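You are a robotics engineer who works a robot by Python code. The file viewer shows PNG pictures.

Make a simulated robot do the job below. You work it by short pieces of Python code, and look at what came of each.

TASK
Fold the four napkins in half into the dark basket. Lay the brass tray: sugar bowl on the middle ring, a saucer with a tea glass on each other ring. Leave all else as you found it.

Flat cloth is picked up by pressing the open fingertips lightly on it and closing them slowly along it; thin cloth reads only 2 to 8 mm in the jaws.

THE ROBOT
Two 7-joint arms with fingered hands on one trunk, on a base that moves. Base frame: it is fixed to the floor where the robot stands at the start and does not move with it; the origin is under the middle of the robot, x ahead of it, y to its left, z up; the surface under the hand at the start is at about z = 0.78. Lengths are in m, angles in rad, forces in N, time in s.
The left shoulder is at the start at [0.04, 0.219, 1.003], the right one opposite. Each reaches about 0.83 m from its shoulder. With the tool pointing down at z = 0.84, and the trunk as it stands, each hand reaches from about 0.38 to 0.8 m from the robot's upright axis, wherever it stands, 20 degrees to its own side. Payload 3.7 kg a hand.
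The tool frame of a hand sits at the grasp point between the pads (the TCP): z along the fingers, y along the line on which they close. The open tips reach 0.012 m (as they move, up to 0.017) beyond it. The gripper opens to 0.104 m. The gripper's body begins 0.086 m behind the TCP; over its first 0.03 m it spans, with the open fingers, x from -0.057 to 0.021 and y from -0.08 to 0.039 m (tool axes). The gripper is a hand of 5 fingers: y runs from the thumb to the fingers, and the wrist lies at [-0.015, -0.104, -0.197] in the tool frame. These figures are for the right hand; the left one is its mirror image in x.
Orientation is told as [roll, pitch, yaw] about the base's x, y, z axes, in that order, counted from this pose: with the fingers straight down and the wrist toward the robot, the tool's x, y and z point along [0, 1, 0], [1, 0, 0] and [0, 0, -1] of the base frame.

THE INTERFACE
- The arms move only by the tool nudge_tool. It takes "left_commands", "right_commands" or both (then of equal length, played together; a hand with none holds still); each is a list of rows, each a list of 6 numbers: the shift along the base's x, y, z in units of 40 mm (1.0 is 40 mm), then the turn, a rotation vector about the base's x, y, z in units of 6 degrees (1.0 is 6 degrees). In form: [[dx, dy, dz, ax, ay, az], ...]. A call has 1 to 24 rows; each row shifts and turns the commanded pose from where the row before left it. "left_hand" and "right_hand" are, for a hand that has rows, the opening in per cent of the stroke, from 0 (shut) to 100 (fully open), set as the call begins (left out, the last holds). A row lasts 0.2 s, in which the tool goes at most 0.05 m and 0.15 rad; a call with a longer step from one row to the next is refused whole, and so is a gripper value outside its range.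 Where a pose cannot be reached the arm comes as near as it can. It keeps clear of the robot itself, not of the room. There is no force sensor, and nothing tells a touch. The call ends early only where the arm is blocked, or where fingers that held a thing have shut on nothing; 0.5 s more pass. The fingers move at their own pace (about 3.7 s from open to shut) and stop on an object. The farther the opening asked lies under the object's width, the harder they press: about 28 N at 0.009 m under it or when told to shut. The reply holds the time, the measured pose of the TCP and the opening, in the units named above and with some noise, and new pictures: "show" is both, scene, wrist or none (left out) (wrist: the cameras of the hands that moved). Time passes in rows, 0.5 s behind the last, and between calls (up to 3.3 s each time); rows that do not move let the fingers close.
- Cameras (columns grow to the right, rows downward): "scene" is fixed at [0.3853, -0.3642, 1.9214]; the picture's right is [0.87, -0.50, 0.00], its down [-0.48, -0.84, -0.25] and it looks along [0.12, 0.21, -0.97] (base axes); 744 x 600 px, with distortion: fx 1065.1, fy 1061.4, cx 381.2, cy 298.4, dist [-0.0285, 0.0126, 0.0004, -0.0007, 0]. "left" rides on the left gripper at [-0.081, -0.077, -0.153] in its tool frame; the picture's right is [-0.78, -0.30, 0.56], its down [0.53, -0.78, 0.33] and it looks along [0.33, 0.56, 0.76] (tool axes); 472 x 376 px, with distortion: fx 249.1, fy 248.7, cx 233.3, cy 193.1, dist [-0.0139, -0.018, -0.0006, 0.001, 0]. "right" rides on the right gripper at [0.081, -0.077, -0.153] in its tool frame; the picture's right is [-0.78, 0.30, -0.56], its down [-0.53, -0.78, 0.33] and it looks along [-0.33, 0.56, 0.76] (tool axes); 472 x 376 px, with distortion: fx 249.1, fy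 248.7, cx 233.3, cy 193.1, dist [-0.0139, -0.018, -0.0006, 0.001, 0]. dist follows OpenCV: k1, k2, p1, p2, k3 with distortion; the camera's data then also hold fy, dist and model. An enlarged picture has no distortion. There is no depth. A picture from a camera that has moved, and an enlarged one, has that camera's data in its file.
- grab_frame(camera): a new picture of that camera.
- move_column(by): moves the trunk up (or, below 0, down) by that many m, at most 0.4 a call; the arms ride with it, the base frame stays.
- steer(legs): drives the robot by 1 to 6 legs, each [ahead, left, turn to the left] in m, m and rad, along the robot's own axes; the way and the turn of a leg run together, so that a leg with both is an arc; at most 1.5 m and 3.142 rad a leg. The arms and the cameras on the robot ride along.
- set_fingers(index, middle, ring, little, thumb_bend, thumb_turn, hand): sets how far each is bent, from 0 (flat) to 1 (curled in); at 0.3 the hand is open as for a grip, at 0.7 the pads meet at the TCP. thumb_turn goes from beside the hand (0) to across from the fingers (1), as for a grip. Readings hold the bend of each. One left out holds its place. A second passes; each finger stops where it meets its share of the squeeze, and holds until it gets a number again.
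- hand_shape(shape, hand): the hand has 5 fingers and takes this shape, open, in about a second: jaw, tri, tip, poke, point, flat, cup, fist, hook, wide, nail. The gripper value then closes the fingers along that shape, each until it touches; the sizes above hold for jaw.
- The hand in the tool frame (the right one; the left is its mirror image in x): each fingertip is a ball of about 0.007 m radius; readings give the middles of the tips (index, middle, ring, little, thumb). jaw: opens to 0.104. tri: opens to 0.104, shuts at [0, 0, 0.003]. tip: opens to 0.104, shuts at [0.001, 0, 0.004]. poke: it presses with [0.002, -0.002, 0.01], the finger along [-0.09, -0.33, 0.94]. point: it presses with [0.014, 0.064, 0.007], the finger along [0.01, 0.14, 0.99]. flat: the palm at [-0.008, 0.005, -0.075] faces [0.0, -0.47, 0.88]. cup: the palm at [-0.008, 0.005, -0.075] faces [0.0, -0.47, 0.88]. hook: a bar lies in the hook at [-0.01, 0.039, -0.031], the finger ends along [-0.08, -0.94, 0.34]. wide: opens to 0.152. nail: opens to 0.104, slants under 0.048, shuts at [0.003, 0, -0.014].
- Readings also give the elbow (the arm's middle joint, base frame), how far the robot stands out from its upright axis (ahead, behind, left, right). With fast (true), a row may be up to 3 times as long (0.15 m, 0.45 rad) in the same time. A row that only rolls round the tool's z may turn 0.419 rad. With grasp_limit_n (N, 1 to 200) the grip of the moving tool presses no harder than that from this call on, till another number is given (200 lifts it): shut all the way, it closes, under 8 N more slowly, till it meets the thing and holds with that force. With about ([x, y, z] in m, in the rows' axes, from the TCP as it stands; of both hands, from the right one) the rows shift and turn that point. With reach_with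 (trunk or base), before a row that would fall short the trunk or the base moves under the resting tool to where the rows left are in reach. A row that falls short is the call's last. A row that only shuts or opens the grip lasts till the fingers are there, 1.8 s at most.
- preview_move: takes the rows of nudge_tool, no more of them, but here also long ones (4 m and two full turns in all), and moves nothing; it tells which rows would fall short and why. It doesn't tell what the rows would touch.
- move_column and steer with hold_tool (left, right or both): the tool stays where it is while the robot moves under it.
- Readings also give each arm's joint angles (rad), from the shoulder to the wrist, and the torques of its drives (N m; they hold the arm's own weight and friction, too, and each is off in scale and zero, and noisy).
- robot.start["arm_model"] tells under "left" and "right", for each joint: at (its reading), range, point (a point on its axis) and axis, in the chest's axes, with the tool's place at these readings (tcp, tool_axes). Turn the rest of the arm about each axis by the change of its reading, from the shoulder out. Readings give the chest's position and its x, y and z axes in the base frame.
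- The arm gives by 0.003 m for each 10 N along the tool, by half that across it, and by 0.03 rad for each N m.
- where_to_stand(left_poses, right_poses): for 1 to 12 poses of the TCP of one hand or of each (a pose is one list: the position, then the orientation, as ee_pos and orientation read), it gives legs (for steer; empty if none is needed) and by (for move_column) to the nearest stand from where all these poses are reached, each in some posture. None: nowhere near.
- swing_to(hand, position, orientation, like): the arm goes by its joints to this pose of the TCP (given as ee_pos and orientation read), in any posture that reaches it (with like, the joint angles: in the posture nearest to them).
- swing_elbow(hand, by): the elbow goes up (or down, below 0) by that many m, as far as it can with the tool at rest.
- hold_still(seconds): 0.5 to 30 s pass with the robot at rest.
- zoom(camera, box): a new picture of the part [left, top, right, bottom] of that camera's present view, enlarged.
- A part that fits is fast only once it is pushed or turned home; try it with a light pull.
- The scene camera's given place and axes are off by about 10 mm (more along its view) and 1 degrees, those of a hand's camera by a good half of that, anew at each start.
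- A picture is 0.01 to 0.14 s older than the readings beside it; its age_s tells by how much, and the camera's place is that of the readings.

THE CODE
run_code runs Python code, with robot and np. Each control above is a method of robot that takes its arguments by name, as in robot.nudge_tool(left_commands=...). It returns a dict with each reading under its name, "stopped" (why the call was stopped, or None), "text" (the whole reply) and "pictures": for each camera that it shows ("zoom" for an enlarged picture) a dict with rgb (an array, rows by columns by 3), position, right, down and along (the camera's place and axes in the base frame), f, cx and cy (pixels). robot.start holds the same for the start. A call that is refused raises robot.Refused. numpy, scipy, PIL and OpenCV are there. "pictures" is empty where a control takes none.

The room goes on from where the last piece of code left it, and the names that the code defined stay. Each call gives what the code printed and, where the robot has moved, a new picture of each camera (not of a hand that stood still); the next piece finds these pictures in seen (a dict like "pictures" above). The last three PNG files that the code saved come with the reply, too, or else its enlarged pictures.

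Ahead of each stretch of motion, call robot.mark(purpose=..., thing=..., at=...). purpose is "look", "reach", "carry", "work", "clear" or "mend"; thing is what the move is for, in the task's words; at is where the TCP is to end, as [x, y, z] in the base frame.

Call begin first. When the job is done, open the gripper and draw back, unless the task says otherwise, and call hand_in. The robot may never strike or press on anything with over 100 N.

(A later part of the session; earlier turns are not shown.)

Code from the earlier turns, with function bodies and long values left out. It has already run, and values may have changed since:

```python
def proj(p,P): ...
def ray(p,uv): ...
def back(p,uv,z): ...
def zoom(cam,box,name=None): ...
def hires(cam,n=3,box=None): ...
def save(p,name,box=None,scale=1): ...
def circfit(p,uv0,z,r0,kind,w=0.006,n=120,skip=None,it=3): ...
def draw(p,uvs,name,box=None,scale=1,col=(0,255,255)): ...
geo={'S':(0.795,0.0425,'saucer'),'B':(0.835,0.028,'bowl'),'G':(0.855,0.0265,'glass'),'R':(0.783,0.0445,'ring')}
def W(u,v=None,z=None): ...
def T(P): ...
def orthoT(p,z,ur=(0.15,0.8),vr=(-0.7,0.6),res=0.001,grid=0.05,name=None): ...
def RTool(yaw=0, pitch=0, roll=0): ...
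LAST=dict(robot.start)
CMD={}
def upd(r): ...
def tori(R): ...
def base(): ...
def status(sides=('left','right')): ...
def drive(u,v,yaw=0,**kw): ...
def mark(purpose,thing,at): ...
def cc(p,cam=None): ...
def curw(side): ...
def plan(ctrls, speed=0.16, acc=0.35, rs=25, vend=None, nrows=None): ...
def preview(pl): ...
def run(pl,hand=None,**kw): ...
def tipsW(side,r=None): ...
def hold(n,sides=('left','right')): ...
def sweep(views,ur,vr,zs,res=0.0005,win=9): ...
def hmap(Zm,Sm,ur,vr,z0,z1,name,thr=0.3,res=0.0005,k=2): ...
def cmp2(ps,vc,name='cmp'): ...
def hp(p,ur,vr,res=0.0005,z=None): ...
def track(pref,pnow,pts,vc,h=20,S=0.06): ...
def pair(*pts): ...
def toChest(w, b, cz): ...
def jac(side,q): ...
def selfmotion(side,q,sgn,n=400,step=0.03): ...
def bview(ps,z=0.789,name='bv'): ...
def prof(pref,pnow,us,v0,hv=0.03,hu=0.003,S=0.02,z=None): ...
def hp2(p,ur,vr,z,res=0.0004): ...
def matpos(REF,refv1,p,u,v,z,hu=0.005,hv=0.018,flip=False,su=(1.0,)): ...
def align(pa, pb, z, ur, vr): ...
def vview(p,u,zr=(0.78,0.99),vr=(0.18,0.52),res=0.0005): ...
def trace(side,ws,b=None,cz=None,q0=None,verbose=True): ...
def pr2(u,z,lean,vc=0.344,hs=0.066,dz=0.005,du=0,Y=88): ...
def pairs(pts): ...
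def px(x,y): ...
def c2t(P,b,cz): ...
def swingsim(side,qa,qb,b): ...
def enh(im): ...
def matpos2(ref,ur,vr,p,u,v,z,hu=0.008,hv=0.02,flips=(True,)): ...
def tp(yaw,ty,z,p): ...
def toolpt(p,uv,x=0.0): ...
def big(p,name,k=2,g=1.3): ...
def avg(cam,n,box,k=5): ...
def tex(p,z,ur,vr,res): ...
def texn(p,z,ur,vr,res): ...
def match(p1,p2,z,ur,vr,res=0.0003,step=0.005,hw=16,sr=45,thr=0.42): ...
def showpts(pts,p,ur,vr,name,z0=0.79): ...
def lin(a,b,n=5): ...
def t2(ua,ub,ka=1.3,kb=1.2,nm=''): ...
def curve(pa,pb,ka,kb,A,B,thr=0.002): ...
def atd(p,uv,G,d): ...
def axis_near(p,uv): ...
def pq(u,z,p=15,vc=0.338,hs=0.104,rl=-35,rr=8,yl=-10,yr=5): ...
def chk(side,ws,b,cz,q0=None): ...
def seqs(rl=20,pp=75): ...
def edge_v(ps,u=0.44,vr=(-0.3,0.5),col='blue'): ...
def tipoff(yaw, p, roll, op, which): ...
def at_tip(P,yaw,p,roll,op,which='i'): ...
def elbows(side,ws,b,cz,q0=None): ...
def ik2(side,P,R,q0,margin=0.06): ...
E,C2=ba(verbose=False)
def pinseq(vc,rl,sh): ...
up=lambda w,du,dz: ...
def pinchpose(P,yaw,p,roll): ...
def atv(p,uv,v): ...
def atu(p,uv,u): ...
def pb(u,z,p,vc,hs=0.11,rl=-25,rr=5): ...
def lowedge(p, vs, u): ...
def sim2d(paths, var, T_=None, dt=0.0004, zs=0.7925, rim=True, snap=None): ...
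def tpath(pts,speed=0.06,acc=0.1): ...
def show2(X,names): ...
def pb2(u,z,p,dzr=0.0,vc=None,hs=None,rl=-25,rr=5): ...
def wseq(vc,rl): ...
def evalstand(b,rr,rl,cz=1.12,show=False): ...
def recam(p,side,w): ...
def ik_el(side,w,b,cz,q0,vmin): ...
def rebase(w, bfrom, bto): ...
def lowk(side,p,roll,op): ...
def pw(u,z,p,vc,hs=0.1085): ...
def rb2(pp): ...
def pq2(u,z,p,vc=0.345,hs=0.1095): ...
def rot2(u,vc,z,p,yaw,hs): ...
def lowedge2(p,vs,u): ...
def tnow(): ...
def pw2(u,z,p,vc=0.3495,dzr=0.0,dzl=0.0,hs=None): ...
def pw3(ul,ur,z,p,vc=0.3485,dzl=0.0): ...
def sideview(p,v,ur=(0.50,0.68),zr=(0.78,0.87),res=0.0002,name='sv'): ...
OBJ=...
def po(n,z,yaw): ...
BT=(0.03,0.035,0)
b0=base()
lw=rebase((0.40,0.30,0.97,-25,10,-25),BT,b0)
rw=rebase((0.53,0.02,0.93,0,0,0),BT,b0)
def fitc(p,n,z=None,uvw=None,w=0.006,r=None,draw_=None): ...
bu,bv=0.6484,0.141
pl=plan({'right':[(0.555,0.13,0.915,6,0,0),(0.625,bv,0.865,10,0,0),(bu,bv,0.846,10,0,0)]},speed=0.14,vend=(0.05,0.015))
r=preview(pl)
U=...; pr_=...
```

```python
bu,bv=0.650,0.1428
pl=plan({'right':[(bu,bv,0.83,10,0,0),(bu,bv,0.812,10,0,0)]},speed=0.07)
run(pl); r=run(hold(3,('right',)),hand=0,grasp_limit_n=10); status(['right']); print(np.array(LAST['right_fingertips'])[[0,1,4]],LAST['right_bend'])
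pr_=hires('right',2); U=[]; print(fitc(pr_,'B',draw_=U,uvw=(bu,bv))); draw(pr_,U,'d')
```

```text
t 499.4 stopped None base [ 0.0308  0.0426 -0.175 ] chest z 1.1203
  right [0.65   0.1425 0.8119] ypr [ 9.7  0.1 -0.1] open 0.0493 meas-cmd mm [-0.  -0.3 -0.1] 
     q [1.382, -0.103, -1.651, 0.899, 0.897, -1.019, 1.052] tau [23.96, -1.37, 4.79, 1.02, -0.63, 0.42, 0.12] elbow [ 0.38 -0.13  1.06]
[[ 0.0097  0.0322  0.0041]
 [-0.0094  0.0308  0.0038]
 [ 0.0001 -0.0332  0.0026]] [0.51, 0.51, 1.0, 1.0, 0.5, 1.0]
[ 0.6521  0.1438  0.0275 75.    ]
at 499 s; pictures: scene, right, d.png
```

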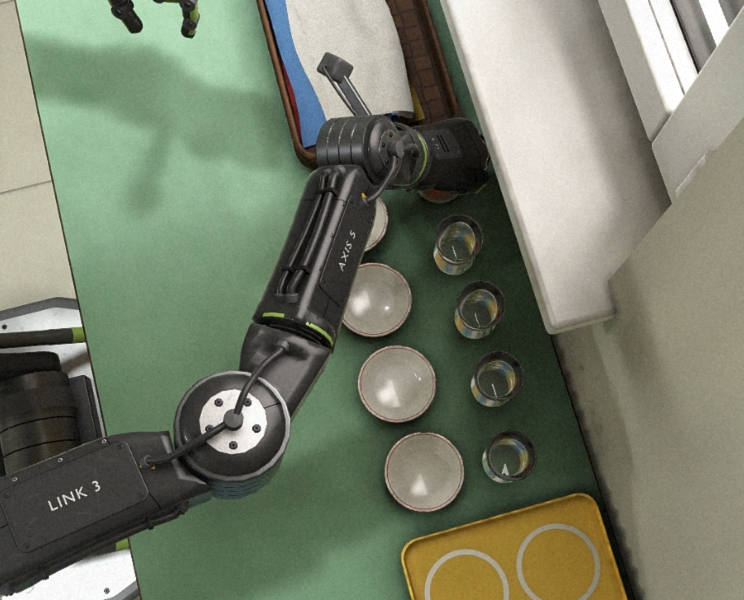

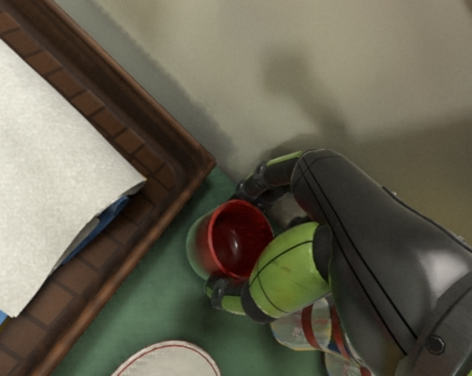

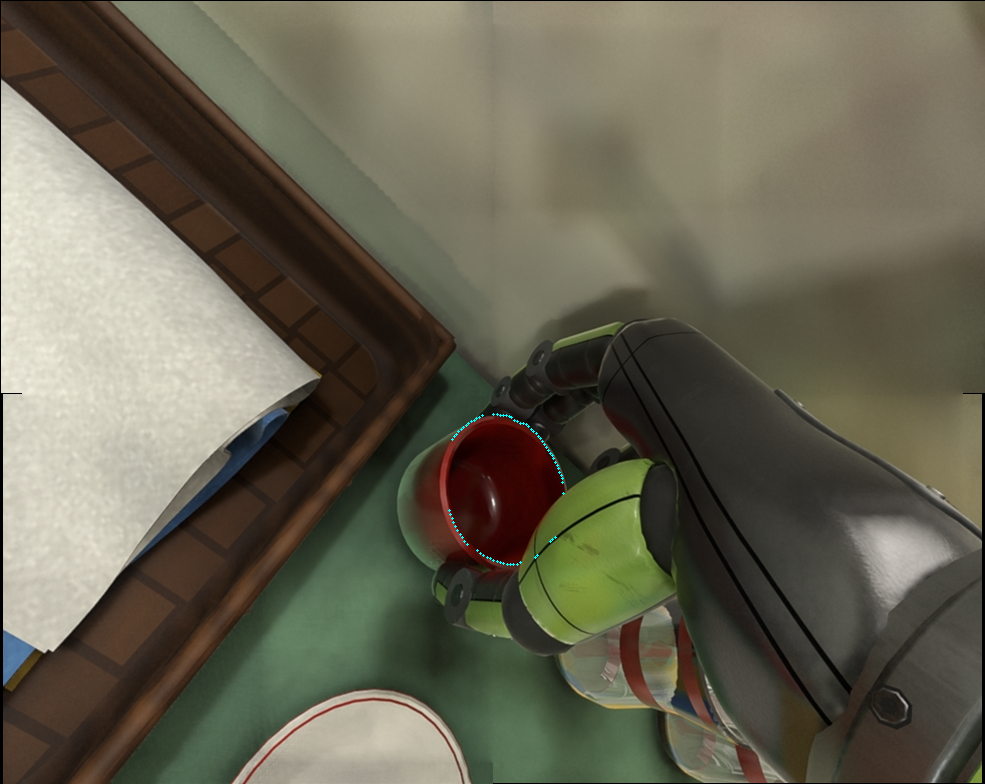

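```python
DV=0.0045
WORLD={n:(OBJ[n][0],OBJ[n][1]+DV,{'S':0.042,'G':0.025,'B':0.0285}[n[0]],{'S':0.7985,'G':0.861,'B':0.825}[n[0]]) for n in OBJ if n[0] in 'SGB'}
def handsph(op):
    y=op/2+0.007; S_=[]
    for x in (0.009,-0.009):
        for f in np.linspace(0,1,7): S_.append((x*(1+0.5*f),(y+0.008*np.sin(np.pi*f))*(1-f)+0.036*f+(0.008*np.sin(np.pi*f)),0.004-0.09*f,0.0072+0.004*min(1,3*f)))
    for f in np.linspace(0,1,7): S_.append((0.002*f,-y*(1-f)-0.06*f-0.008*np.sin(np.pi*f),0.003-0.09*f,0.0072+0.012*f))
    S_+=[(-0.027,-0.002,-0.038,0.008),(-0.029,0.022,-0.045,0.009),(-0.04,-0.003,-0.047,0.008),(-0.046,0.018,-0.055,0.009),(-0.047,0.025,-0.085,0.012),(-0.03,0.028,-0.085,0.012)]
    for z in (-0.10,-0.13,-0.16):
        for x in (-0.045,-0.015,0.012): S_.append((x,0.027-(abs(z)-0.086)*0.53,z,0.013))
    S_+=[(0.081,-0.077,-0.165,0.028),(-0.015,-0.104,-0.197,0.05)]
    return np.array(S_)
def clear(ws,op,held=None,skip=(),verbose=True):
    # held: (radius, bottom below TCP, top above TCP)
    H=handsph(op); best={}
    for k,w in enumerate(ws):
        X=np.array(w[:3])+H[:,:3]@RTool(*w[3:6]).T; rad=H[:,3]
        d={}
        for n,(u,v,r,top) in WORLD.items():
            if n in skip: continue
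            dr=np.hypot(X[:,0]-u,X[:,1]-v)-r; dz=X[:,2]-top
            d[n]=(np.where((dr>0)&(dz>0),np.hypot(dr,dz),np.maximum(dr,dz))-rad).min()
            if held:
                a_=np.hypot(w[0]-u,w[1]-v)-r-held[0]; b_=w[2]-held[1]-top
                d['held-'+n]=np.hypot(a_,b_) if a_>0 and b_>0 else max(a_,b_)
        q=np.c_[0.668-X[:,0],np.maximum(1.0-X[:,2],X[:,2]-1.035),-0.10-X[:,1]]
        d['sill']=(np.where((q>0).any(1),np.linalg.norm(np.maximum(q,0),axis=1),q.max(1))-rad).min(); d['wall']=(0.727-X[:,0]-rad).min()
        for n,x in d.items():
            if n not in best or x<best[n][0]: best[n]=(x,k)
    out=sorted([(round(float(x)*1000),n,k) for n,(x,k) in best.items()])[:5]
    if verbose: print('clearance mm',out)
    return out
def fine(pl_): 
    w=np.vstack([curw('right'),pl_['right']]); t=np.arange(len(w)); tt=np.arange(0,len(w)-0.99,0.25)
    return np.array([np.interp(tt,t,w[:,j]) for j in range(6)]).T
MU,MV=0.602,-0.408
mark('carry','sugar bowl',(MU,MV,0.816))
pl=plan({'right':[(0.65,0.143,0.848,10,0,0),(0.575,0.143,0.862,8,0,0),(0.52,0.08,0.868,2,0,0),(0.52,-0.08,0.868,-8,0,0),(0.525,-0.26,0.868,-18,0,0),(MU,MV,0.868,-25,0,0),(MU,MV,0.842,-25,0,0)]},speed=0.2,acc=0.35,vend=(0.06,0.015))
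c_=clear(fine(pl),0.05,(0.0285,0.031),skip=('B',)); r=preview(pl)
if 'every row' in r['text'] and c_[0][0]>=8:
    r=run(pl); status(['right']); print(np.array(LAST['right_fingertips'])[[0,1,4]])
    pr_=hires('right',2); U=[]
    for n in ('R1','R2','R5'):
        try: print(n,OBJ[n],fitc(pr_,n,draw_=U,uvw=(OBJ[n][0],OBJ[n][1]+0.004)))
        except Exception as ex: print(n,ex)
    draw(pr_,U,'d'); _=orthoT(cc(pr_),0.7852,(0.48,0.73),(-0.62,-0.22),0.0004,0.02,'o')
```

```text
clearance mm [(16, 'sill', 6), (19, 'wall', 0), (22, 'G1', 1), (25, 'held-S1', 11), (30, 'S1', 0)]
preview rows 21 : every row is in reach
right fingertips at the last pose, as now bent (base frame): [[0.511, -0.56, 0.838], [0.498, -0.573, 0.838], [0.459, -0.561, 0.905], [0.452, -0.57, 0.91], [0.455, -0.525, 0.839]]
t 504.7 stopped None base [ 0.0308  0.0426 -0.175 ] chest z 1.1191
  right [ 0.602  -0.4077  0.8423] ypr [-25.    0.2  -0.1] open 0.0493 meas-cmd mm [0.  0.3 0.3] 
     q [1.48, 1.126, -1.702, 1.477, 0.991, -0.946, 1.028] tau [17.98, 0.42, 7.18, 0.36, -0.67, 0.34, 0.1] elbow [ 0.23 -0.46  1.1 ]
[[ 0.0097  0.0322  0.0041]
 [-0.0094  0.0308  0.0038]
 [ 0.0006 -0.033   0.0029]]
R1 (0.651, -0.305) [  0.6558  -0.3025   0.0439 120.    ]
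R2 (0.552, -0.305) [ 0.5562 -0.3029  0.0439 69.    ]
R5 (0.553, -0.519) [ 0.558  -0.518   0.0446 50.    ]
at 505 s; pictures: scene, right, d.png, o.png
```

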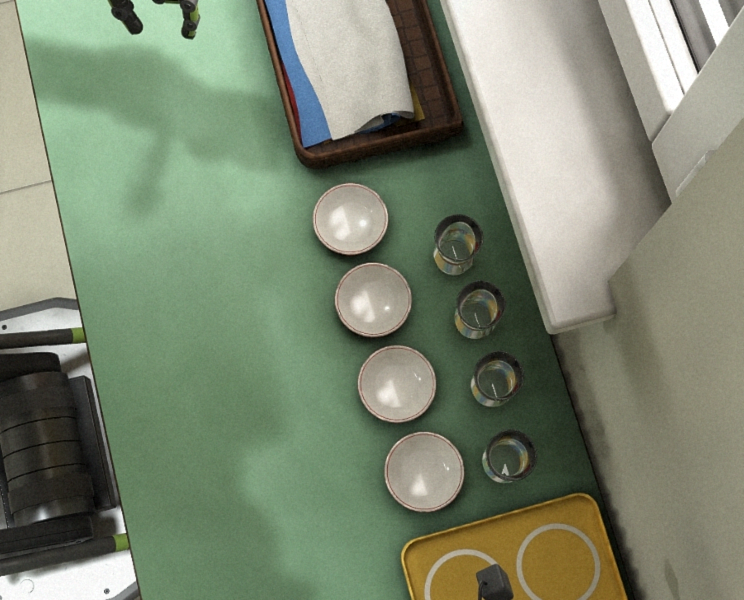

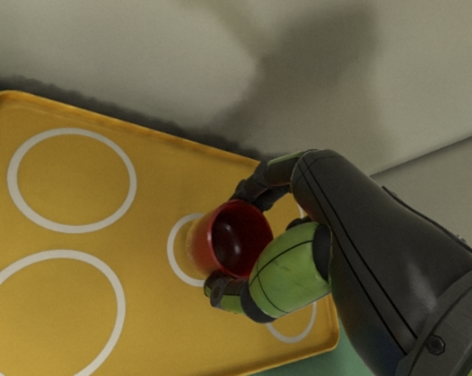

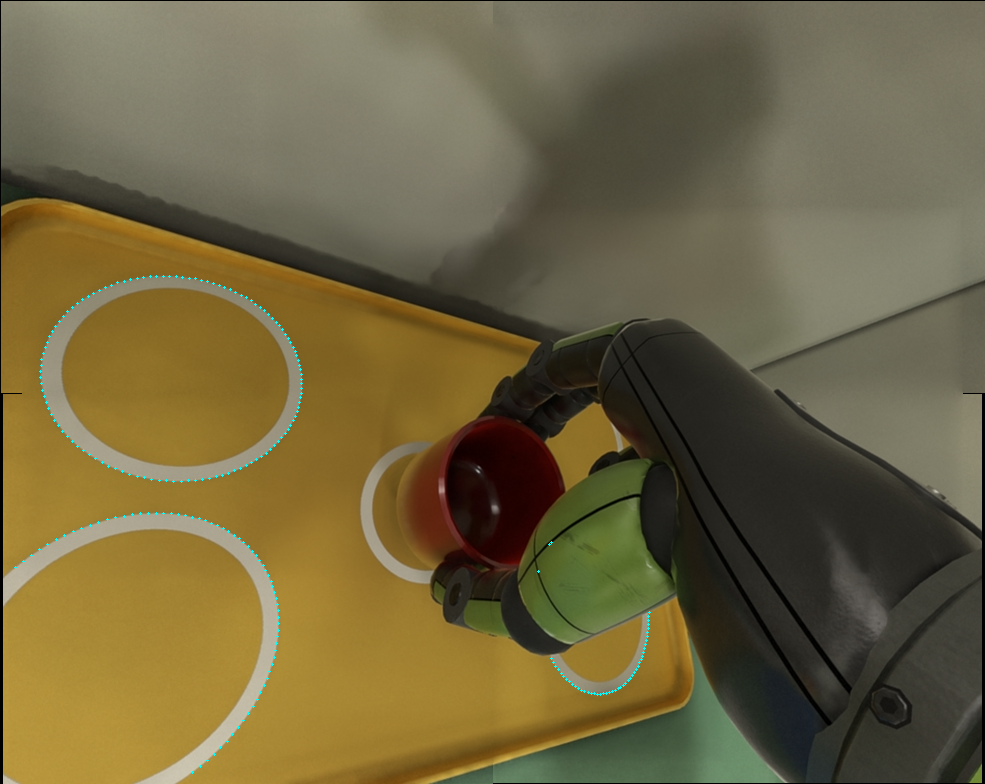

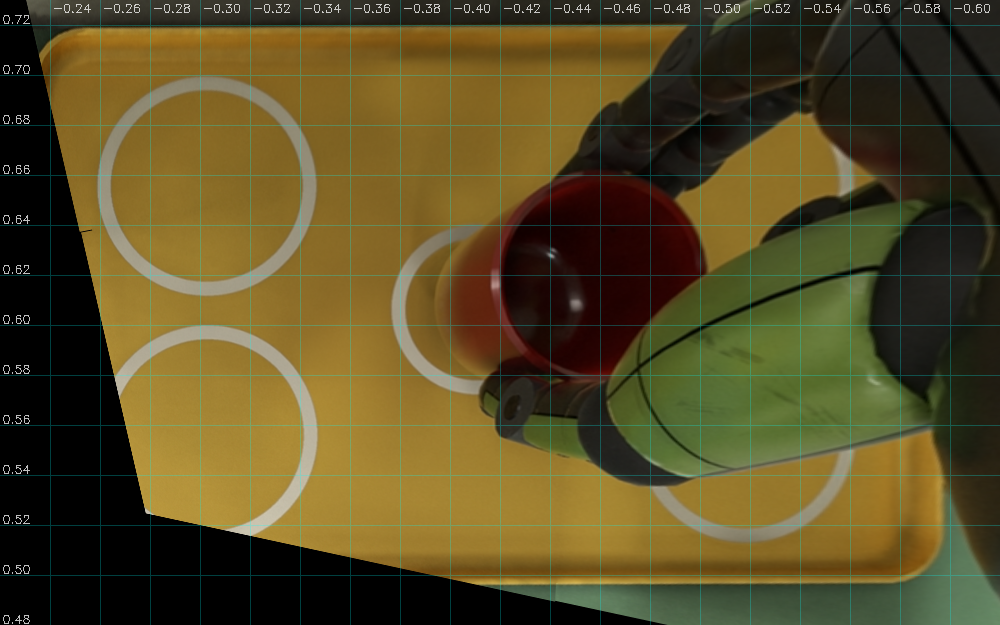

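```python
import inspect
status(('right','left'))
print(CMD)
print(WORLD)
p=robot.grab_frame(camera='right')['pictures']['right']; p['cam']='right'
big(p,'r.png',2,1.0)
p=hires('scene',3,None) if False else None
```

```text
t 504.7 stopped None base [ 0.0308  0.0426 -0.175 ] chest z 1.1191
  right [ 0.602  -0.4077  0.8423] ypr [-25.    0.2  -0.1] open 0.0493 meas-cmd mm [0.  0.3 0.3] 
     q [1.48, 1.126, -1.702, 1.477, 0.991, -0.946, 1.028] tau [17.98, 0.42, 7.18, 0.36, -0.67, 0.34, 0.1] elbow [ 0.23 -0.46  1.1 ]
  left [0.3999 0.303  0.9708] ypr [-24.9  10.1 -24.8] open 0.0411 meas-cmd mm [-0.1 -0.3  0.6] 
     q [0.471, 1.801, -0.592, 2.211, 2.236, -0.546, -0.173] tau [4.99, 8.96, 5.31, -0.75, 0.48, 0.68, 0.01] elbow [0.06 0.57 1.18]
{'left': (array([0.4634, 0.1931, 0.9702]), array([[ 0.635 ,  0.7587, -0.1456],
       [ 0.6522, -0.6275, -0.4253],
       [-0.414 ,  0.1751, -0.8933]])), 'right': (array([ 0.4802, -0.5462,  0.842 ]), array([[ 0.6368,  0.7711,  0.    ],
       [ 0.7711, -0.6368,  0.    ],
       [ 0.    ,  0.    , -1.    ]]))}
{'S1': (0.54, 0.11950000000000001, 0.042, 0.7985), 'S2': (0.54, 0.0235, 0.042, 0.7985), 'S3': (0.54, -0.0725, 0.042, 0.7985), 'S4': (0.543, -0.17049999999999998, 0.042, 0.7985), 'B': (0.649, 0.1405, 0.0285, 0.825), 'G1': (0.64, 0.049499999999999995, 0.025, 0.861), 'G2': (0.641, -0.0255, 0.025, 0.861), 'G3': (0.638, -0.1025, 0.025, 0.861), 'G4': (0.626, -0.1825, 0.025, 0.861)}
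<lambda> (w, du, dz)
at 505 s; pictures: r.png.png
```

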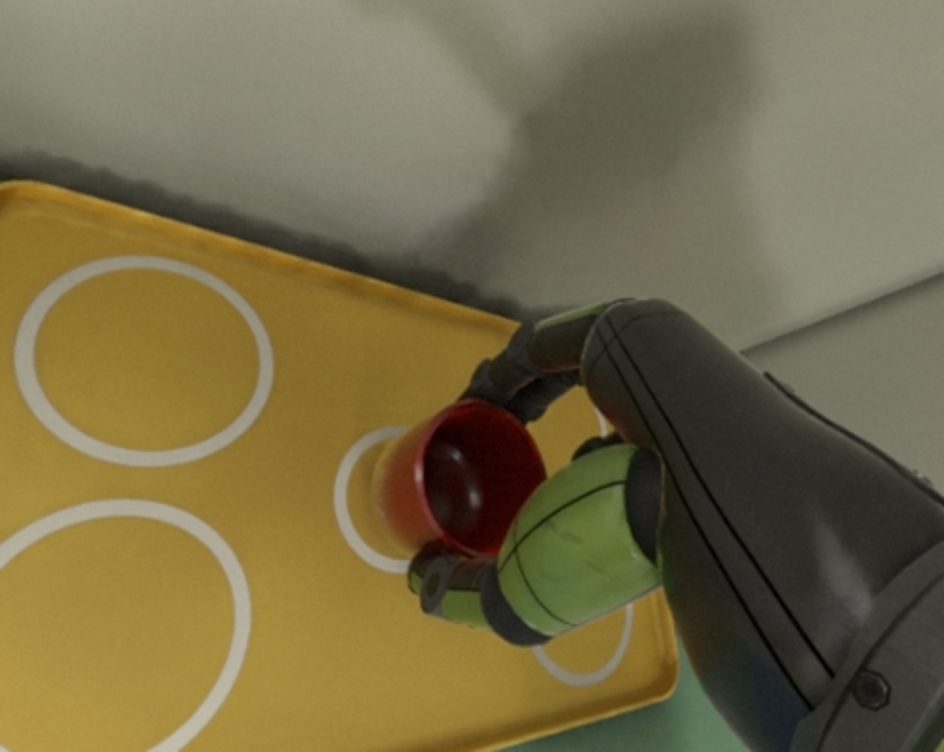

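```python
p=hires('right',3,None) if False else robot.grab_frame(camera='right')['pictures']['right']; p['cam']='right'
U=[]
print('bowl',fitc(p,'B',z=0.842+0.0125,uvw=(0.602,-0.408),w=0.006,draw_=U))
print('M',fitc(p,'R3',z=0.785,uvw=(0.6064,-0.410),w=0.005,r=0.0335,draw_=U))
print('R1',fitc(p,'R1',z=0.785,uvw=(0.6558,-0.3025),w=0.005,draw_=U))
print('R2',fitc(p,'R2',z=0.785,uvw=(0.5562,-0.3029),w=0.005,draw_=U))
draw(p,U,'d')
print(tipsW('right'))
print(curw('right'))
```

```text
bowl [ 0.6039 -0.4082  0.0269 54.    ]
M [ 0.6066 -0.4103  0.0341 63.    ]
R1 [  0.656   -0.3024   0.0439 120.    ]
R2 [ 0.5562 -0.3028  0.0439 64.    ]
[[ 0.5113 -0.5589  0.8383]
 [ 0.4981 -0.5728  0.8386]
 [ 0.4615 -0.5629  0.9086]
 [ 0.4517 -0.5708  0.9131]
 [ 0.4552 -0.5244  0.8393]]
[  0.602  -0.408   0.842 -25.     -0.      0.   ]
at 505 s; pictures: d.png
```

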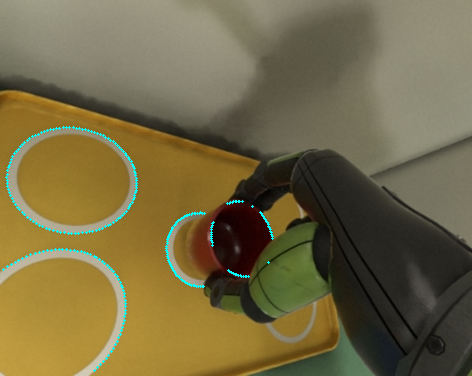

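```python
mark('carry','sugar bowl',(0.6047,-0.410,0.8155))
pl=plan({'right':[(0.6047,-0.410,0.828,-25,0,0),(0.6047,-0.410,0.8155,-25,0,0)]},speed=0.04,acc=0.1)
print(len(pl['right']) if isinstance(pl,dict) else type(pl))
r=run(pl)
status(('right',))
p=robot.grab_frame(camera='right')['pictures']['right']; p['cam']='right'
U=[]
print('bowl',fitc(p,'B',z=0.8155+0.0125,uvw=(0.6066,-0.410),w=0.006,draw_=U))
print('M',fitc(p,'R3',z=0.785,uvw=(0.6064,-0.410),w=0.005,r=0.0335,draw_=U))
big(p,'r',2,1.2)
```

```text
6
t 506.2 stopped None base [ 0.0308  0.0426 -0.175 ] chest z 1.1191
  right [ 0.6047 -0.41    0.8157] ypr [-25.    0.1  -0.1] open 0.0491 meas-cmd mm [ 0.  -0.   0.2] 
     q [1.424, 1.1, -1.707, 1.431, 0.963, -0.888, 1.051] tau [17.14, 0.49, 6.66, 0.29, -0.49, 0.4, -0.02] elbow [ 0.23 -0.45  1.09]
bowl [ 0.606  -0.4109  0.0269 63.    ]
M [ 0.6068 -0.4099  0.0338 66.    ]
at 506 s; pictures: scene, right, r.png
```

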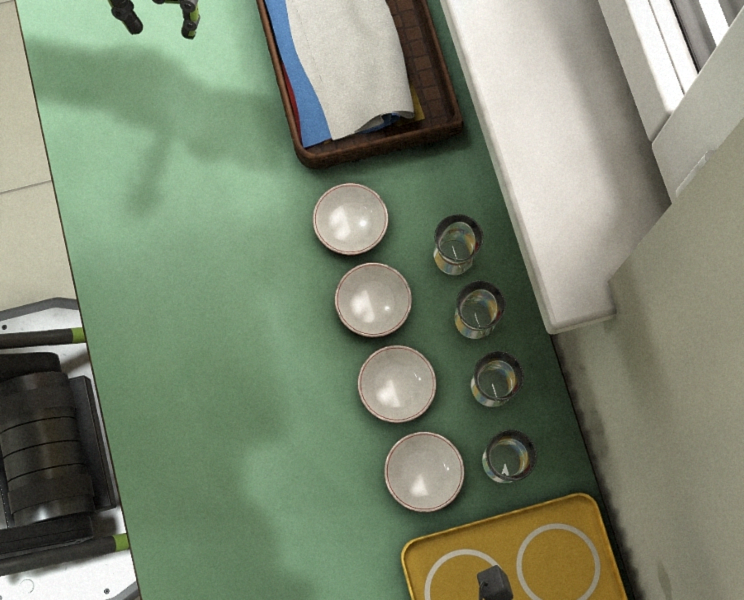

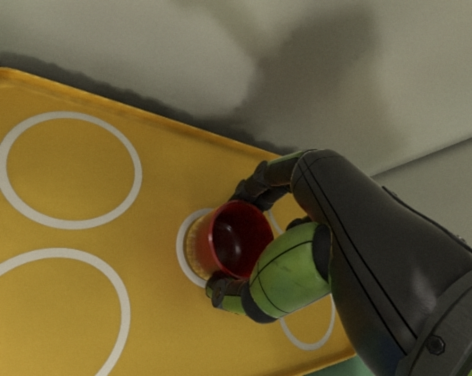

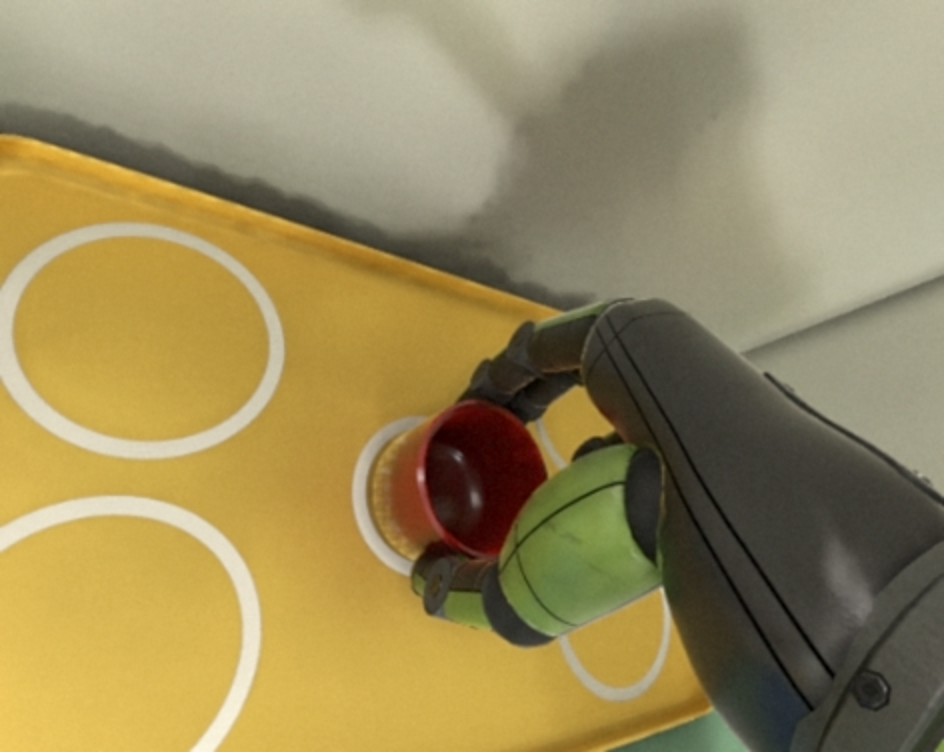

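```python
WORLD['B']=(0.6065,-0.4105,0.0285,0.829)
pl=plan({'right':[(0.6047,-0.410,0.85,-25,0,0),(0.595,-0.40,0.885,-27,0,0),(0.545,-0.27,0.885,-42,0,0),(0.541,-0.175,0.875,-50,0,0),(0.543,-0.1705,0.835,-50,0,0)]},speed=0.18,acc=0.35)
print(len(pl['right']))
print(clear(fine(pl),0.085))
r=preview(pl); print(r['text'][:300])
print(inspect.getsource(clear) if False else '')
```

```text
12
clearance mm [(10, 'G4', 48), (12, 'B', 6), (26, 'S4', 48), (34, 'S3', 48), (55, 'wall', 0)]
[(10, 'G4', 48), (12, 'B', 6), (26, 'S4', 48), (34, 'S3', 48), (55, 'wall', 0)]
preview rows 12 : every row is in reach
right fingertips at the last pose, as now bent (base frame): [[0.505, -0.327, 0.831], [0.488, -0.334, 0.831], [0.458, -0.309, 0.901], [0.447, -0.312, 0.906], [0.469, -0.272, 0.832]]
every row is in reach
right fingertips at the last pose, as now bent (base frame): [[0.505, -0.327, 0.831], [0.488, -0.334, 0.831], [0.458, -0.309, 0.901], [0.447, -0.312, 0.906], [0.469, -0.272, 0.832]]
at 506 s; pictures: scene
```

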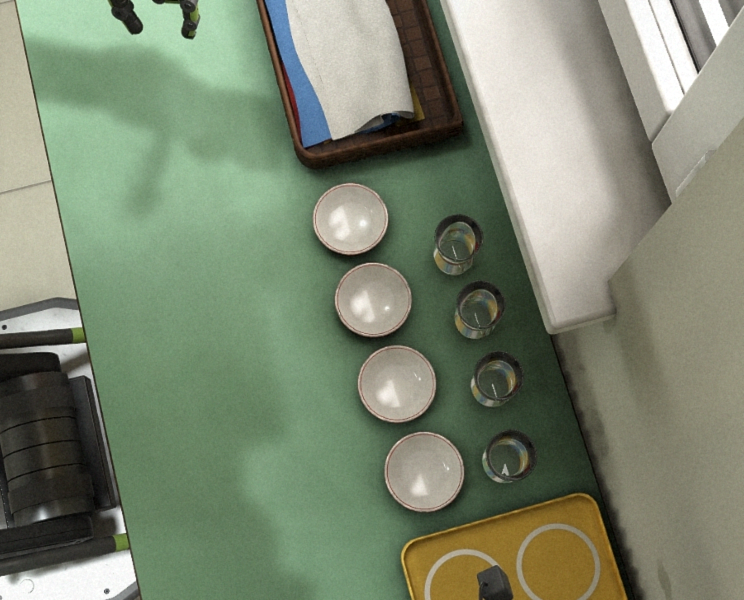

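```python
for n,u,v in (('S4',0.543,-0.1705),('S3',0.54,-0.0725),('S2',0.54,0.0235),('S1',0.54,0.1195)):
  for yaw in (-45,-50,-55,-60,-65,-70):
    ws=[np.array([u,v,z,yaw,0,0]) for z in np.linspace(0.87,0.793,12)]
    try:
        c=clear(ws,0.095,skip=(n,),verbose=False)
    except Exception as e:
        print(e); print(type(fine(pl)),fine(pl)[:2]); break
    print(n,yaw,c[:4])
```

```text
S4 -45 [(4, 'G4', 8), (18, 'S3', 11), (69, 'G3', 11), (94, 'sill', 0)]
S4 -50 [(9, 'G4', 8), (13, 'S3', 11), (72, 'G3', 11), (84, 'sill', 0)]
S4 -55 [(8, 'S3', 11), (13, 'G4', 10), (75, 'G3', 11), (75, 'sill', 0)]
S4 -60 [(4, 'S3', 11), (18, 'G4', 10), (65, 'sill', 0), (77, 'G3', 11)]
S4 -65 [(0, 'S3', 11), (21, 'G4', 11), (56, 'sill', 0), (77, 'G3', 11)]
S4 -70 [(-2, 'S3', 11), (25, 'G4', 11), (47, 'sill', 0), (72, 'G3', 11)]
S3 -45 [(8, 'S4', 11), (12, 'G3', 5), (18, 'S2', 11), (43, 'G4', 5)]
S3 -50 [(4, 'S4', 11), (13, 'S2', 11), (16, 'G3', 5), (44, 'G4', 5)]
S3 -55 [(0, 'S4', 11), (8, 'S2', 11), (20, 'G3', 5), (43, 'G4', 5)]
S3 -60 [(-2, 'S4', 11), (4, 'S2', 11), (25, 'G3', 8), (43, 'G4', 5)]
S3 -65 [(-4, 'S4', 11), (0, 'S2', 11), (30, 'G3', 8), (43, 'G4', 5)]
S3 -70 [(-5, 'S4', 10), (-2, 'S2', 11), (34, 'G3', 10), (44, 'G4', 5)]
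S2 -45 [(9, 'S3', 11), (17, 'G2', 5), (18, 'S1', 11), (41, 'G1', 11)]
S2 -50 [(4, 'S3', 11), (13, 'S1', 11), (19, 'G2', 5), (44, 'G1', 11)]
S2 -55 [(0, 'S3', 11), (8, 'S1', 11), (22, 'G2', 5), (48, 'G1', 11)]
S2 -60 [(-3, 'S3', 11), (4, 'S1', 11), (26, 'G2', 5), (52, 'G1', 11)]
S2 -65 [(-4, 'S3', 10), (0, 'S1', 11), (30, 'G2', 5), (56, 'G1', 11)]
S2 -70 [(-6, 'S3', 10), (-2, 'S1', 11), (35, 'G2', 5), (50, 'sill', 0)]
S1 -45 [(9, 'S2', 11), (25, 'G1', 5), (80, 'G2', 5), (92, 'sill', 0)]
S1 -50 [(4, 'S2', 11), (26, 'G1', 5), (80, 'G2', 5), (87, 'sill', 0)]
S1 -55 [(0, 'S2', 11), (27, 'G1', 5), (78, 'sill', 0), (81, 'G2', 5)]
S1 -60 [(-3, 'S2', 11), (29, 'G1', 5), (68, 'sill', 0), (80, 'G2', 5)]
S1 -65 [(-4, 'S2', 10), (32, 'G1', 5), (59, 'sill', 0), (80, 'G2', 5)]
S1 -70 [(-6, 'S2', 10), (36, 'G1', 5), (50, 'sill', 0), (80, 'G2', 5)]
at 506 s; pictures: none, as the robot has not moved
```

```python
mark('clear','sugar bowl',(0.6047,-0.410,0.85))
r=run(hold(3,('right',)),hand=90)
print(r['stopped'],LAST['right']['opening'] if isinstance(LAST.get('right'),dict) and 'opening' in LAST['right'] else '')
status(('right',))
mark('reach','saucer',(0.543,-0.1705,0.83))
pl=plan({'right':[(0.6047,-0.410,0.85,-25,0,0),(0.595,-0.40,0.885,-27,0,0),(0.545,-0.27,0.885,-44,0,0),(0.541,-0.175,0.875,-52,0,0),(0.543,-0.1705,0.83,-52,0,0)]},speed=0.18,acc=0.35)
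print(clear(fine(pl),0.095,verbose=False))
r=run(pl)
status(('right',))
p=robot.grab_frame(camera='right')['pictures']['right']; p['cam']='right'
U=[]
print('S4',fitc(p,'S4',uvw=(0.543,-0.1705),draw_=U))
print('S3',fitc(p,'S3',uvw=(0.54,-0.0725),draw_=U))
draw(p,U,'d')
big(p,'r',2,1.2)
```

```text
None 
t 508.0 stopped None base [ 0.0308  0.0426 -0.175 ] chest z 1.1191
  right [ 0.6047 -0.4098  0.8156] ypr [-25.    0.1  -0.1] open 0.0924 meas-cmd mm [-0.   0.2  0.1] 
     q [1.424, 1.1, -1.707, 1.431, 0.963, -0.888, 1.051] tau [17.32, 1.07, 6.26, 0.53, -0.51, 0.41, 0.07] elbow [ 0.23 -0.45  1.09]
[(11, 'G4', 48), (17, 'B', 0), (23, 'S4', 48), (28, 'S3', 48), (52, 'wall', 0)]
t 511.0 stopped None base [ 0.0308  0.0426 -0.175 ] chest z 1.1204
  right [ 0.5428 -0.1696  0.83  ] ypr [-51.7   0.2  -0.2] open 0.0924 meas-cmd mm [-0.2  0.9  0. ] 
     q [1.442, 0.642, -1.705, 1.791, 0.857, -1.714, 2.082] tau [19.72, 0.28, 5.81, 1.28, -0.69, -0.19, 0.01] elbow [ 0.33 -0.35  1.08]
S4 [  0.5445  -0.1709   0.0415 109.    ]
S3 [ 0.5412 -0.0733  0.0418 92.    ]
at 511 s; pictures: scene, right, d.png, r.png
```

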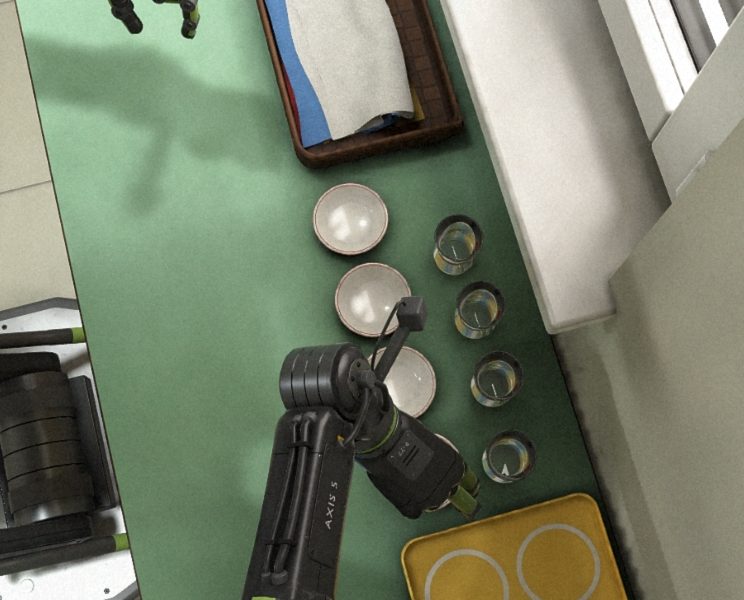

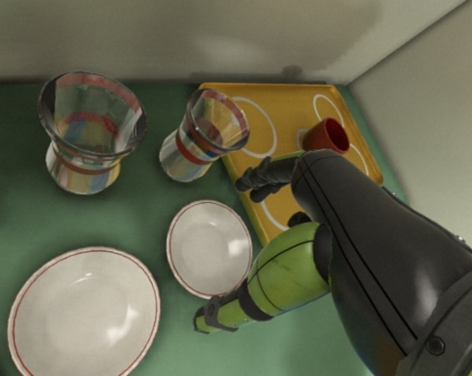

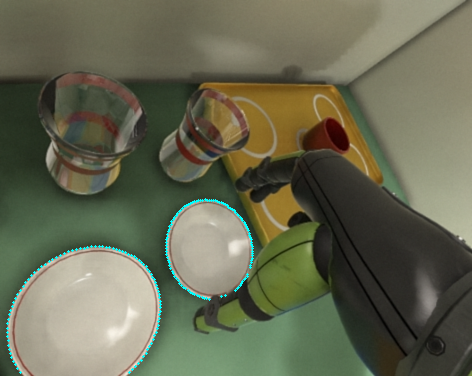

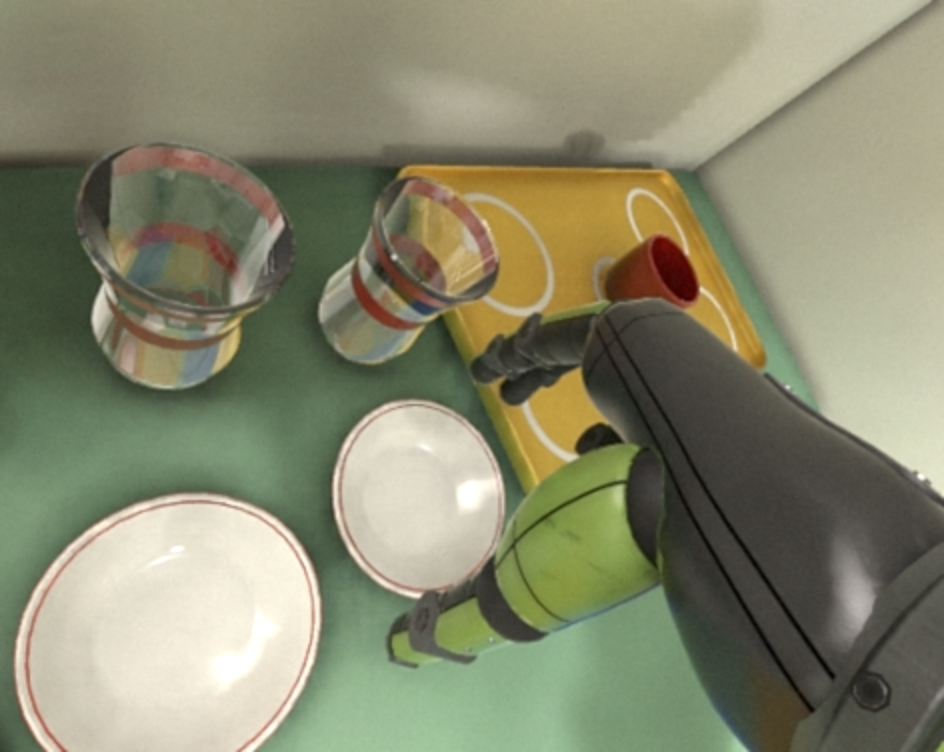

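```python
WORLD['S4']=(0.5445,-0.1709,0.042,0.7985); WORLD['S3']=(0.5412,-0.0733,0.042,0.7985)
print('G4',fitc(p,'G4',uvw=(0.626,-0.1825)))
print('G3',fitc(p,'G3',uvw=(0.638,-0.1025)))
print([np.round(T(t),4) for t in tipsW('right')])
mark('reach','saucer',(0.5445,-0.171,0.794))
pl=plan({'right':[(0.5445,-0.1712,0.812,-52,0,0),(0.5445,-0.1712,0.794,-52,0,0)]},speed=0.05,acc=0.12)
print(clear(fine(pl),0.097,skip=('S4',),verbose=False))
r=run(pl,hand=94)
status(('right',))
print([np.round(T(t),4) for t in tipsW('right')])
p=robot.grab_frame(camera='right')['pictures']['right']; p['cam']='right'
print('S4',fitc(p,'S4',uvw=(0.5445,-0.171)))
z=zoom('right',[150,130,370,350],'z')
```

```text
G4 [ 0.6263 -0.1801  0.0246 67.    ]
G3 [ 0.6387 -0.1025  0.0251 88.    ]
[array([ 0.5818, -0.2057,  0.8258]), array([ 0.5691, -0.2172,  0.8263]), array([ 0.5187, -0.179 ,  0.8858]), array([ 0.5082, -0.1858,  0.8921]), array([ 0.5089, -0.1264,  0.8264])]
[(10, 'G4', 24), (11, 'S3', 24), (73, 'G3', 24), (81, 'sill', 4), (88, 'G2', 24)]
t 513.3 stopped None base [ 0.0308  0.0426 -0.175 ] chest z 1.1204
  right [ 0.5444 -0.1712  0.7942] ypr [-51.7   0.1  -0.2] open 0.0959 meas-cmd mm [-0.1 -0.   0.2] 
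     q [1.374, 0.627, -1.726, 1.744, 0.796, -1.658, 2.098] tau [19.38, 0.73, 5.73, 1.85, -0.77, -0.23, 0.09] elbow [ 0.33 -0.35  1.06]
[array([ 0.586 , -0.2095,  0.7909]), array([ 0.5724, -0.2188,  0.79  ]), array([ 0.5203, -0.1807,  0.85  ]), array([ 0.5098, -0.1875,  0.8563]), array([ 0.5092, -0.1261,  0.7924])]
S4 [ 0.5447 -0.1709  0.0414 75.    ]
at 513 s; pictures: scene, right, z.png
```

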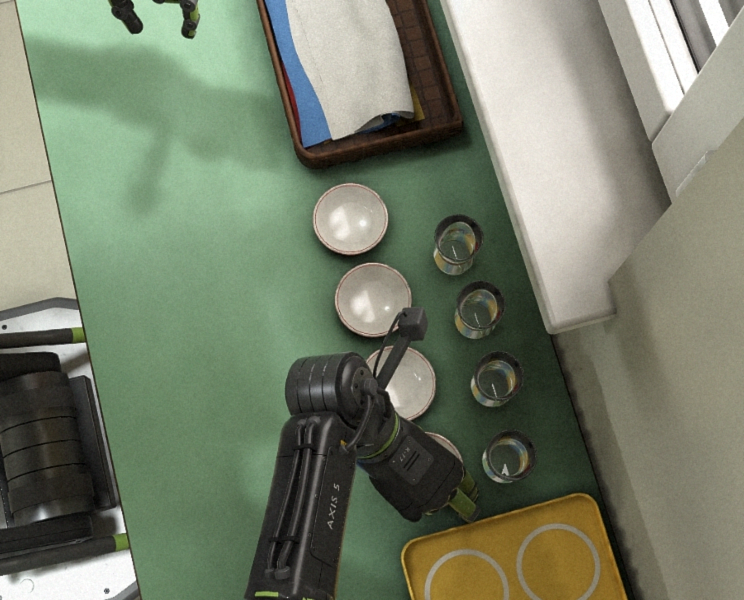

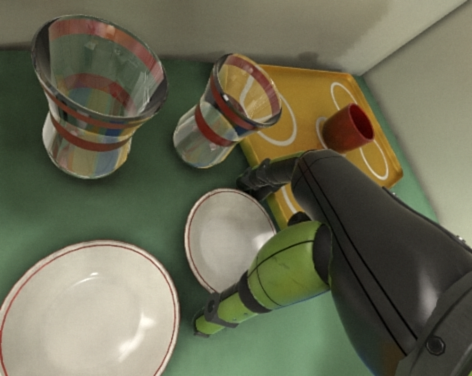

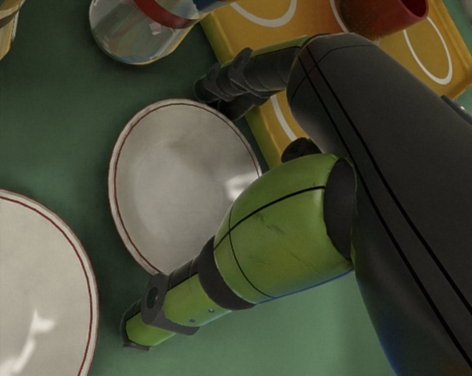

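```python
r=run(hold(3,('right',)),hand=0,grasp_limit_n=10)
print(r['stopped'])
status(('right',))
print([np.round(T(t),4) for t in tipsW('right')])
p=robot.grab_frame(camera='right')['pictures']['right']; p['cam']='right'
U=[]
print('S4',fitc(p,'S4',uvw=(0.5445,-0.171),draw_=U))
z=zoom('right',[150,130,370,350],'z')
z=zoom('left',[0,0,472,376],'zl')
```

```text
None
t 516.1 stopped None base [ 0.0308  0.0426 -0.175 ] chest z 1.1204
  right [ 0.5446 -0.1712  0.7944] ypr [-51.7   0.1  -0.2] open 0.0739 meas-cmd mm [0.1 0.  0.4] 
     q [1.374, 0.627, -1.726, 1.742, 0.796, -1.658, 2.098] tau [18.91, 0.51, 5.75, 1.73, -0.55, -0.25, 0.07] elbow [ 0.33 -0.35  1.06]
[array([ 0.5726, -0.1937,  0.7898]), array([ 0.557 , -0.2019,  0.7907]), array([ 0.5218, -0.1813,  0.8578]), array([ 0.5122, -0.1879,  0.8628]), array([ 0.5127, -0.1308,  0.7901])]
S4 [ 0.539  -0.1717  0.0449 62.    ]
at 516 s; pictures: scene, right, z.png, zl.png
```

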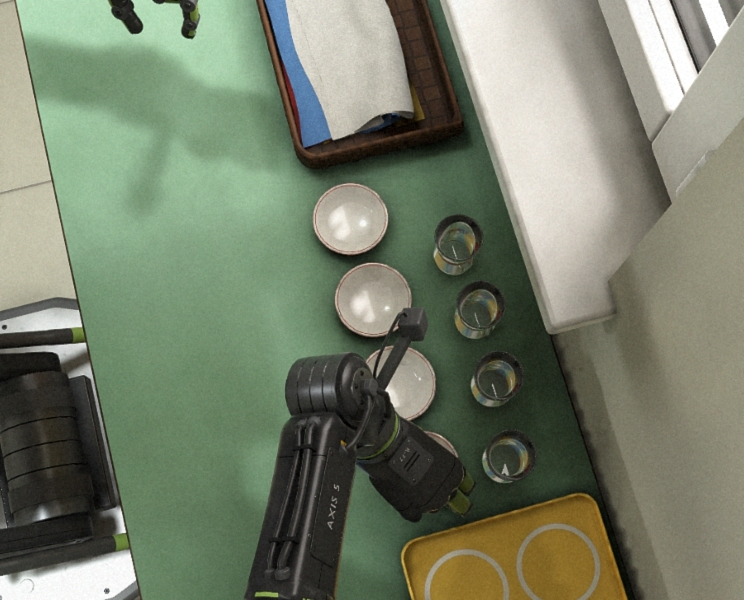

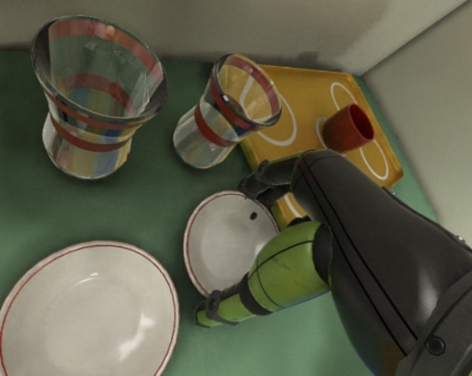

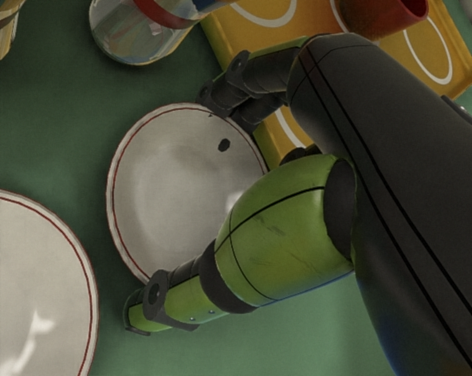

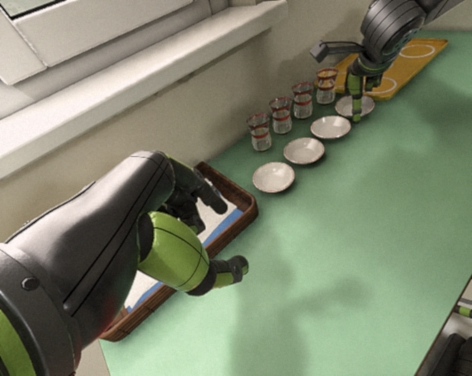

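```python
zl=zoom('left',[315,70,395,134],'zl')
zr=zoom('right',[170,165,300,320],'z')
zs=zoom('scene',[380,410,500,530],'zs')
print(LAST.keys()); print(r['text'][:1500])
```

```text
dict_keys(['stopped', 'text', 'time', 'left_ee_pos', 'left_orientation', 'left_opening', 'left_shape', 'left_bend', 'left_fingertips', 'left_joint angles', 'left_joint torques', 'left_elbow', 'right_ee_pos', 'right_orientation', 'right_opening', 'right_shape', 'right_bend', 'right_fingertips', 'right_joint angles', 'right_joint torques', 'right_elbow', 'trunk travel left (down, up)', 'robot x, y, heading', 'stands out', 'chest position', 'chest axes', 'pictures', 'arm_model', "left joints allow a turn about the tool's z of", "right joints allow a turn about the tool's z of", 'stopped in row 1 (left hand)', 'stopped in row 11 (right hand)'])
time: 516.1
left_ee_pos: [0.4635, 0.1935, 0.97]
left_orientation: [-0.434, -0.176, -0.689]
left_opening: 0.0411
left_shape: tip
left_bend: [0.53, 0.93, 0.95, 0.96, 0.55, 1.0]
left_fingertips: [[0.0002, 0.0276, 0.0034], [0.0089, -0.004, -0.0477], [0.0249, -0.0068, -0.0557], [0.0373, -0.0077, -0.0611], [-0.0001, -0.0276, 0.0038]]
left_joint angles: [0.469, 1.801, -0.595, 2.213, 2.234, -0.541, -0.173]
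left_joint torques: [5.45, 9.42, 4.98, -0.41, 0.46, 0.66, -0.02]
left_elbow: [0.201, 0.5371, 1.183]
right_ee_pos: [0.4841, -0.3025, 0.7944]
right_orientation: [-0.004, -0.002, -1.157]
right_opening: 0.0739
right_shape: tri
right_bend: [0.48, 0.51, 1.0, 1.0, 0.33, 0.98]
right_fingertips: [[0.0081, 0.035, 0.0046], [-0.0093, 0.0318, 0.0038], [-0.0244, -0.006, -0.0633], [-0.036, -0.0068, -0.0683], [0.0, -0.0514, 0.0042]]
right_joint angles: [1.374, 0.627, -1.726, 1.742, 0.796, -1.658, 2.098]
right_joint torques: [18.91, 0.51, 5.75, 1.73, -0.55, -0.25, 0.07]
right_elbow: [0.2349, -0.4219, 1.065]
right joints allow a turn about the tool's z of: [1.396, -1.571]
trunk travel left (down, up): [-0.357, 0.114]
robot x, y, heading: [0.0405, 0.0335, -0.257]
stands out: [0.56, 0.37, 0.6, 0.46]
chest position: [0.0424, 0.0313, 1.1204]
chest axes: [[0.9675, -0.2528, -0.0012], [0.2528, 0.9675, -0.001], [0.0014, 0.0006, 1.0]]
at 516 s; pictures: zl.png, z.png, zs.png
```

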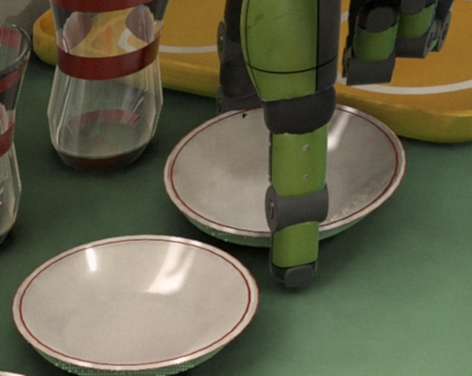

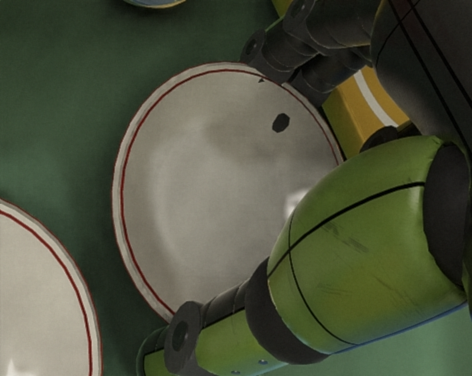

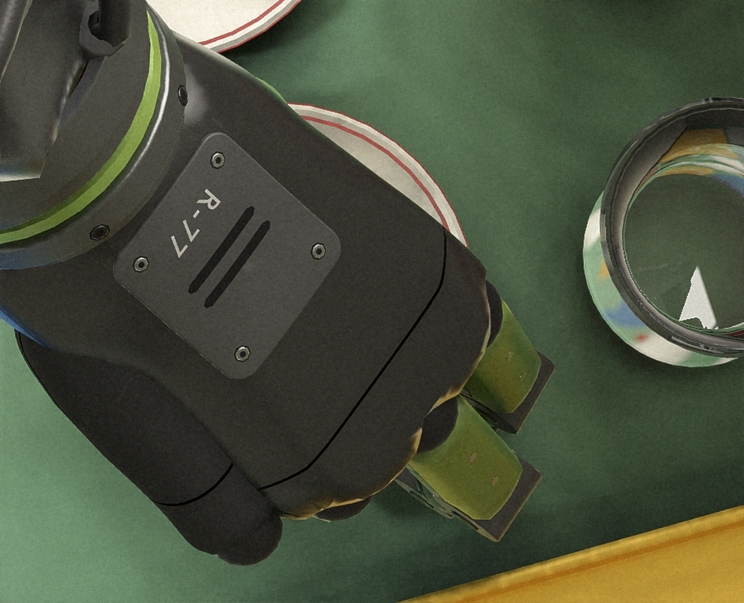

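```python
from scipy.optimize import least_squares
import cv2
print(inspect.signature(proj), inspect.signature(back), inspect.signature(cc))
zl['cam']='left'; zr['cam']='right'
def redpts(p,th=0.10):
    im=cv2.GaussianBlur(p['rgb'].astype(np.float32),(0,0),0.8)
    s=(im[...,0]-0.5*(im[...,1]+im[...,2]))/(im.sum(-1)/3+20)
    s=s-cv2.medianBlur(s.astype(np.float32),5)*0 
    bg=cv2.morphologyEx(s,cv2.MORPH_OPEN,np.ones((9,9),np.uint8))
    d=s-bg
    m=(d>th)&(s>0.2)
    y,x=np.nonzero(m); return np.c_[x,y].astype(float),d[m]
def circ3(x,n=240):
    c=W(*x[:3]); ex=W(1,0,0)-W(0,0,0); ey=W(0,1,0)-W(0,0,0); ez=np.array([0,0,1.])
    nn=ez+x[3]*ex+x[4]*ey; nn/=np.linalg.norm(nn)
    a=ex-nn*(nn@ex); a/=np.linalg.norm(a); b=np.cross(nn,a)
    return c,nn,a,b
def rays(pc,uv):
    return np.array([ray(pc,q) for q in uv])
print(ray(cc(zr),(100,100)))
for p_ in (zl,zr):
    pts,w=redpts(p_); print(len(pts))
    im=p_['rgb'].copy(); im[pts[:,1].astype(int),pts[:,0].astype(int)]=(0,255,255)
    from PIL import Image
    Image.fromarray(im).save('m_%s.png'%p_['cam'])
```

```text
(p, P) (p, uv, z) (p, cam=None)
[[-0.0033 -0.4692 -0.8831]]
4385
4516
at 516 s; pictures: m_left.png, m_right.png
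```

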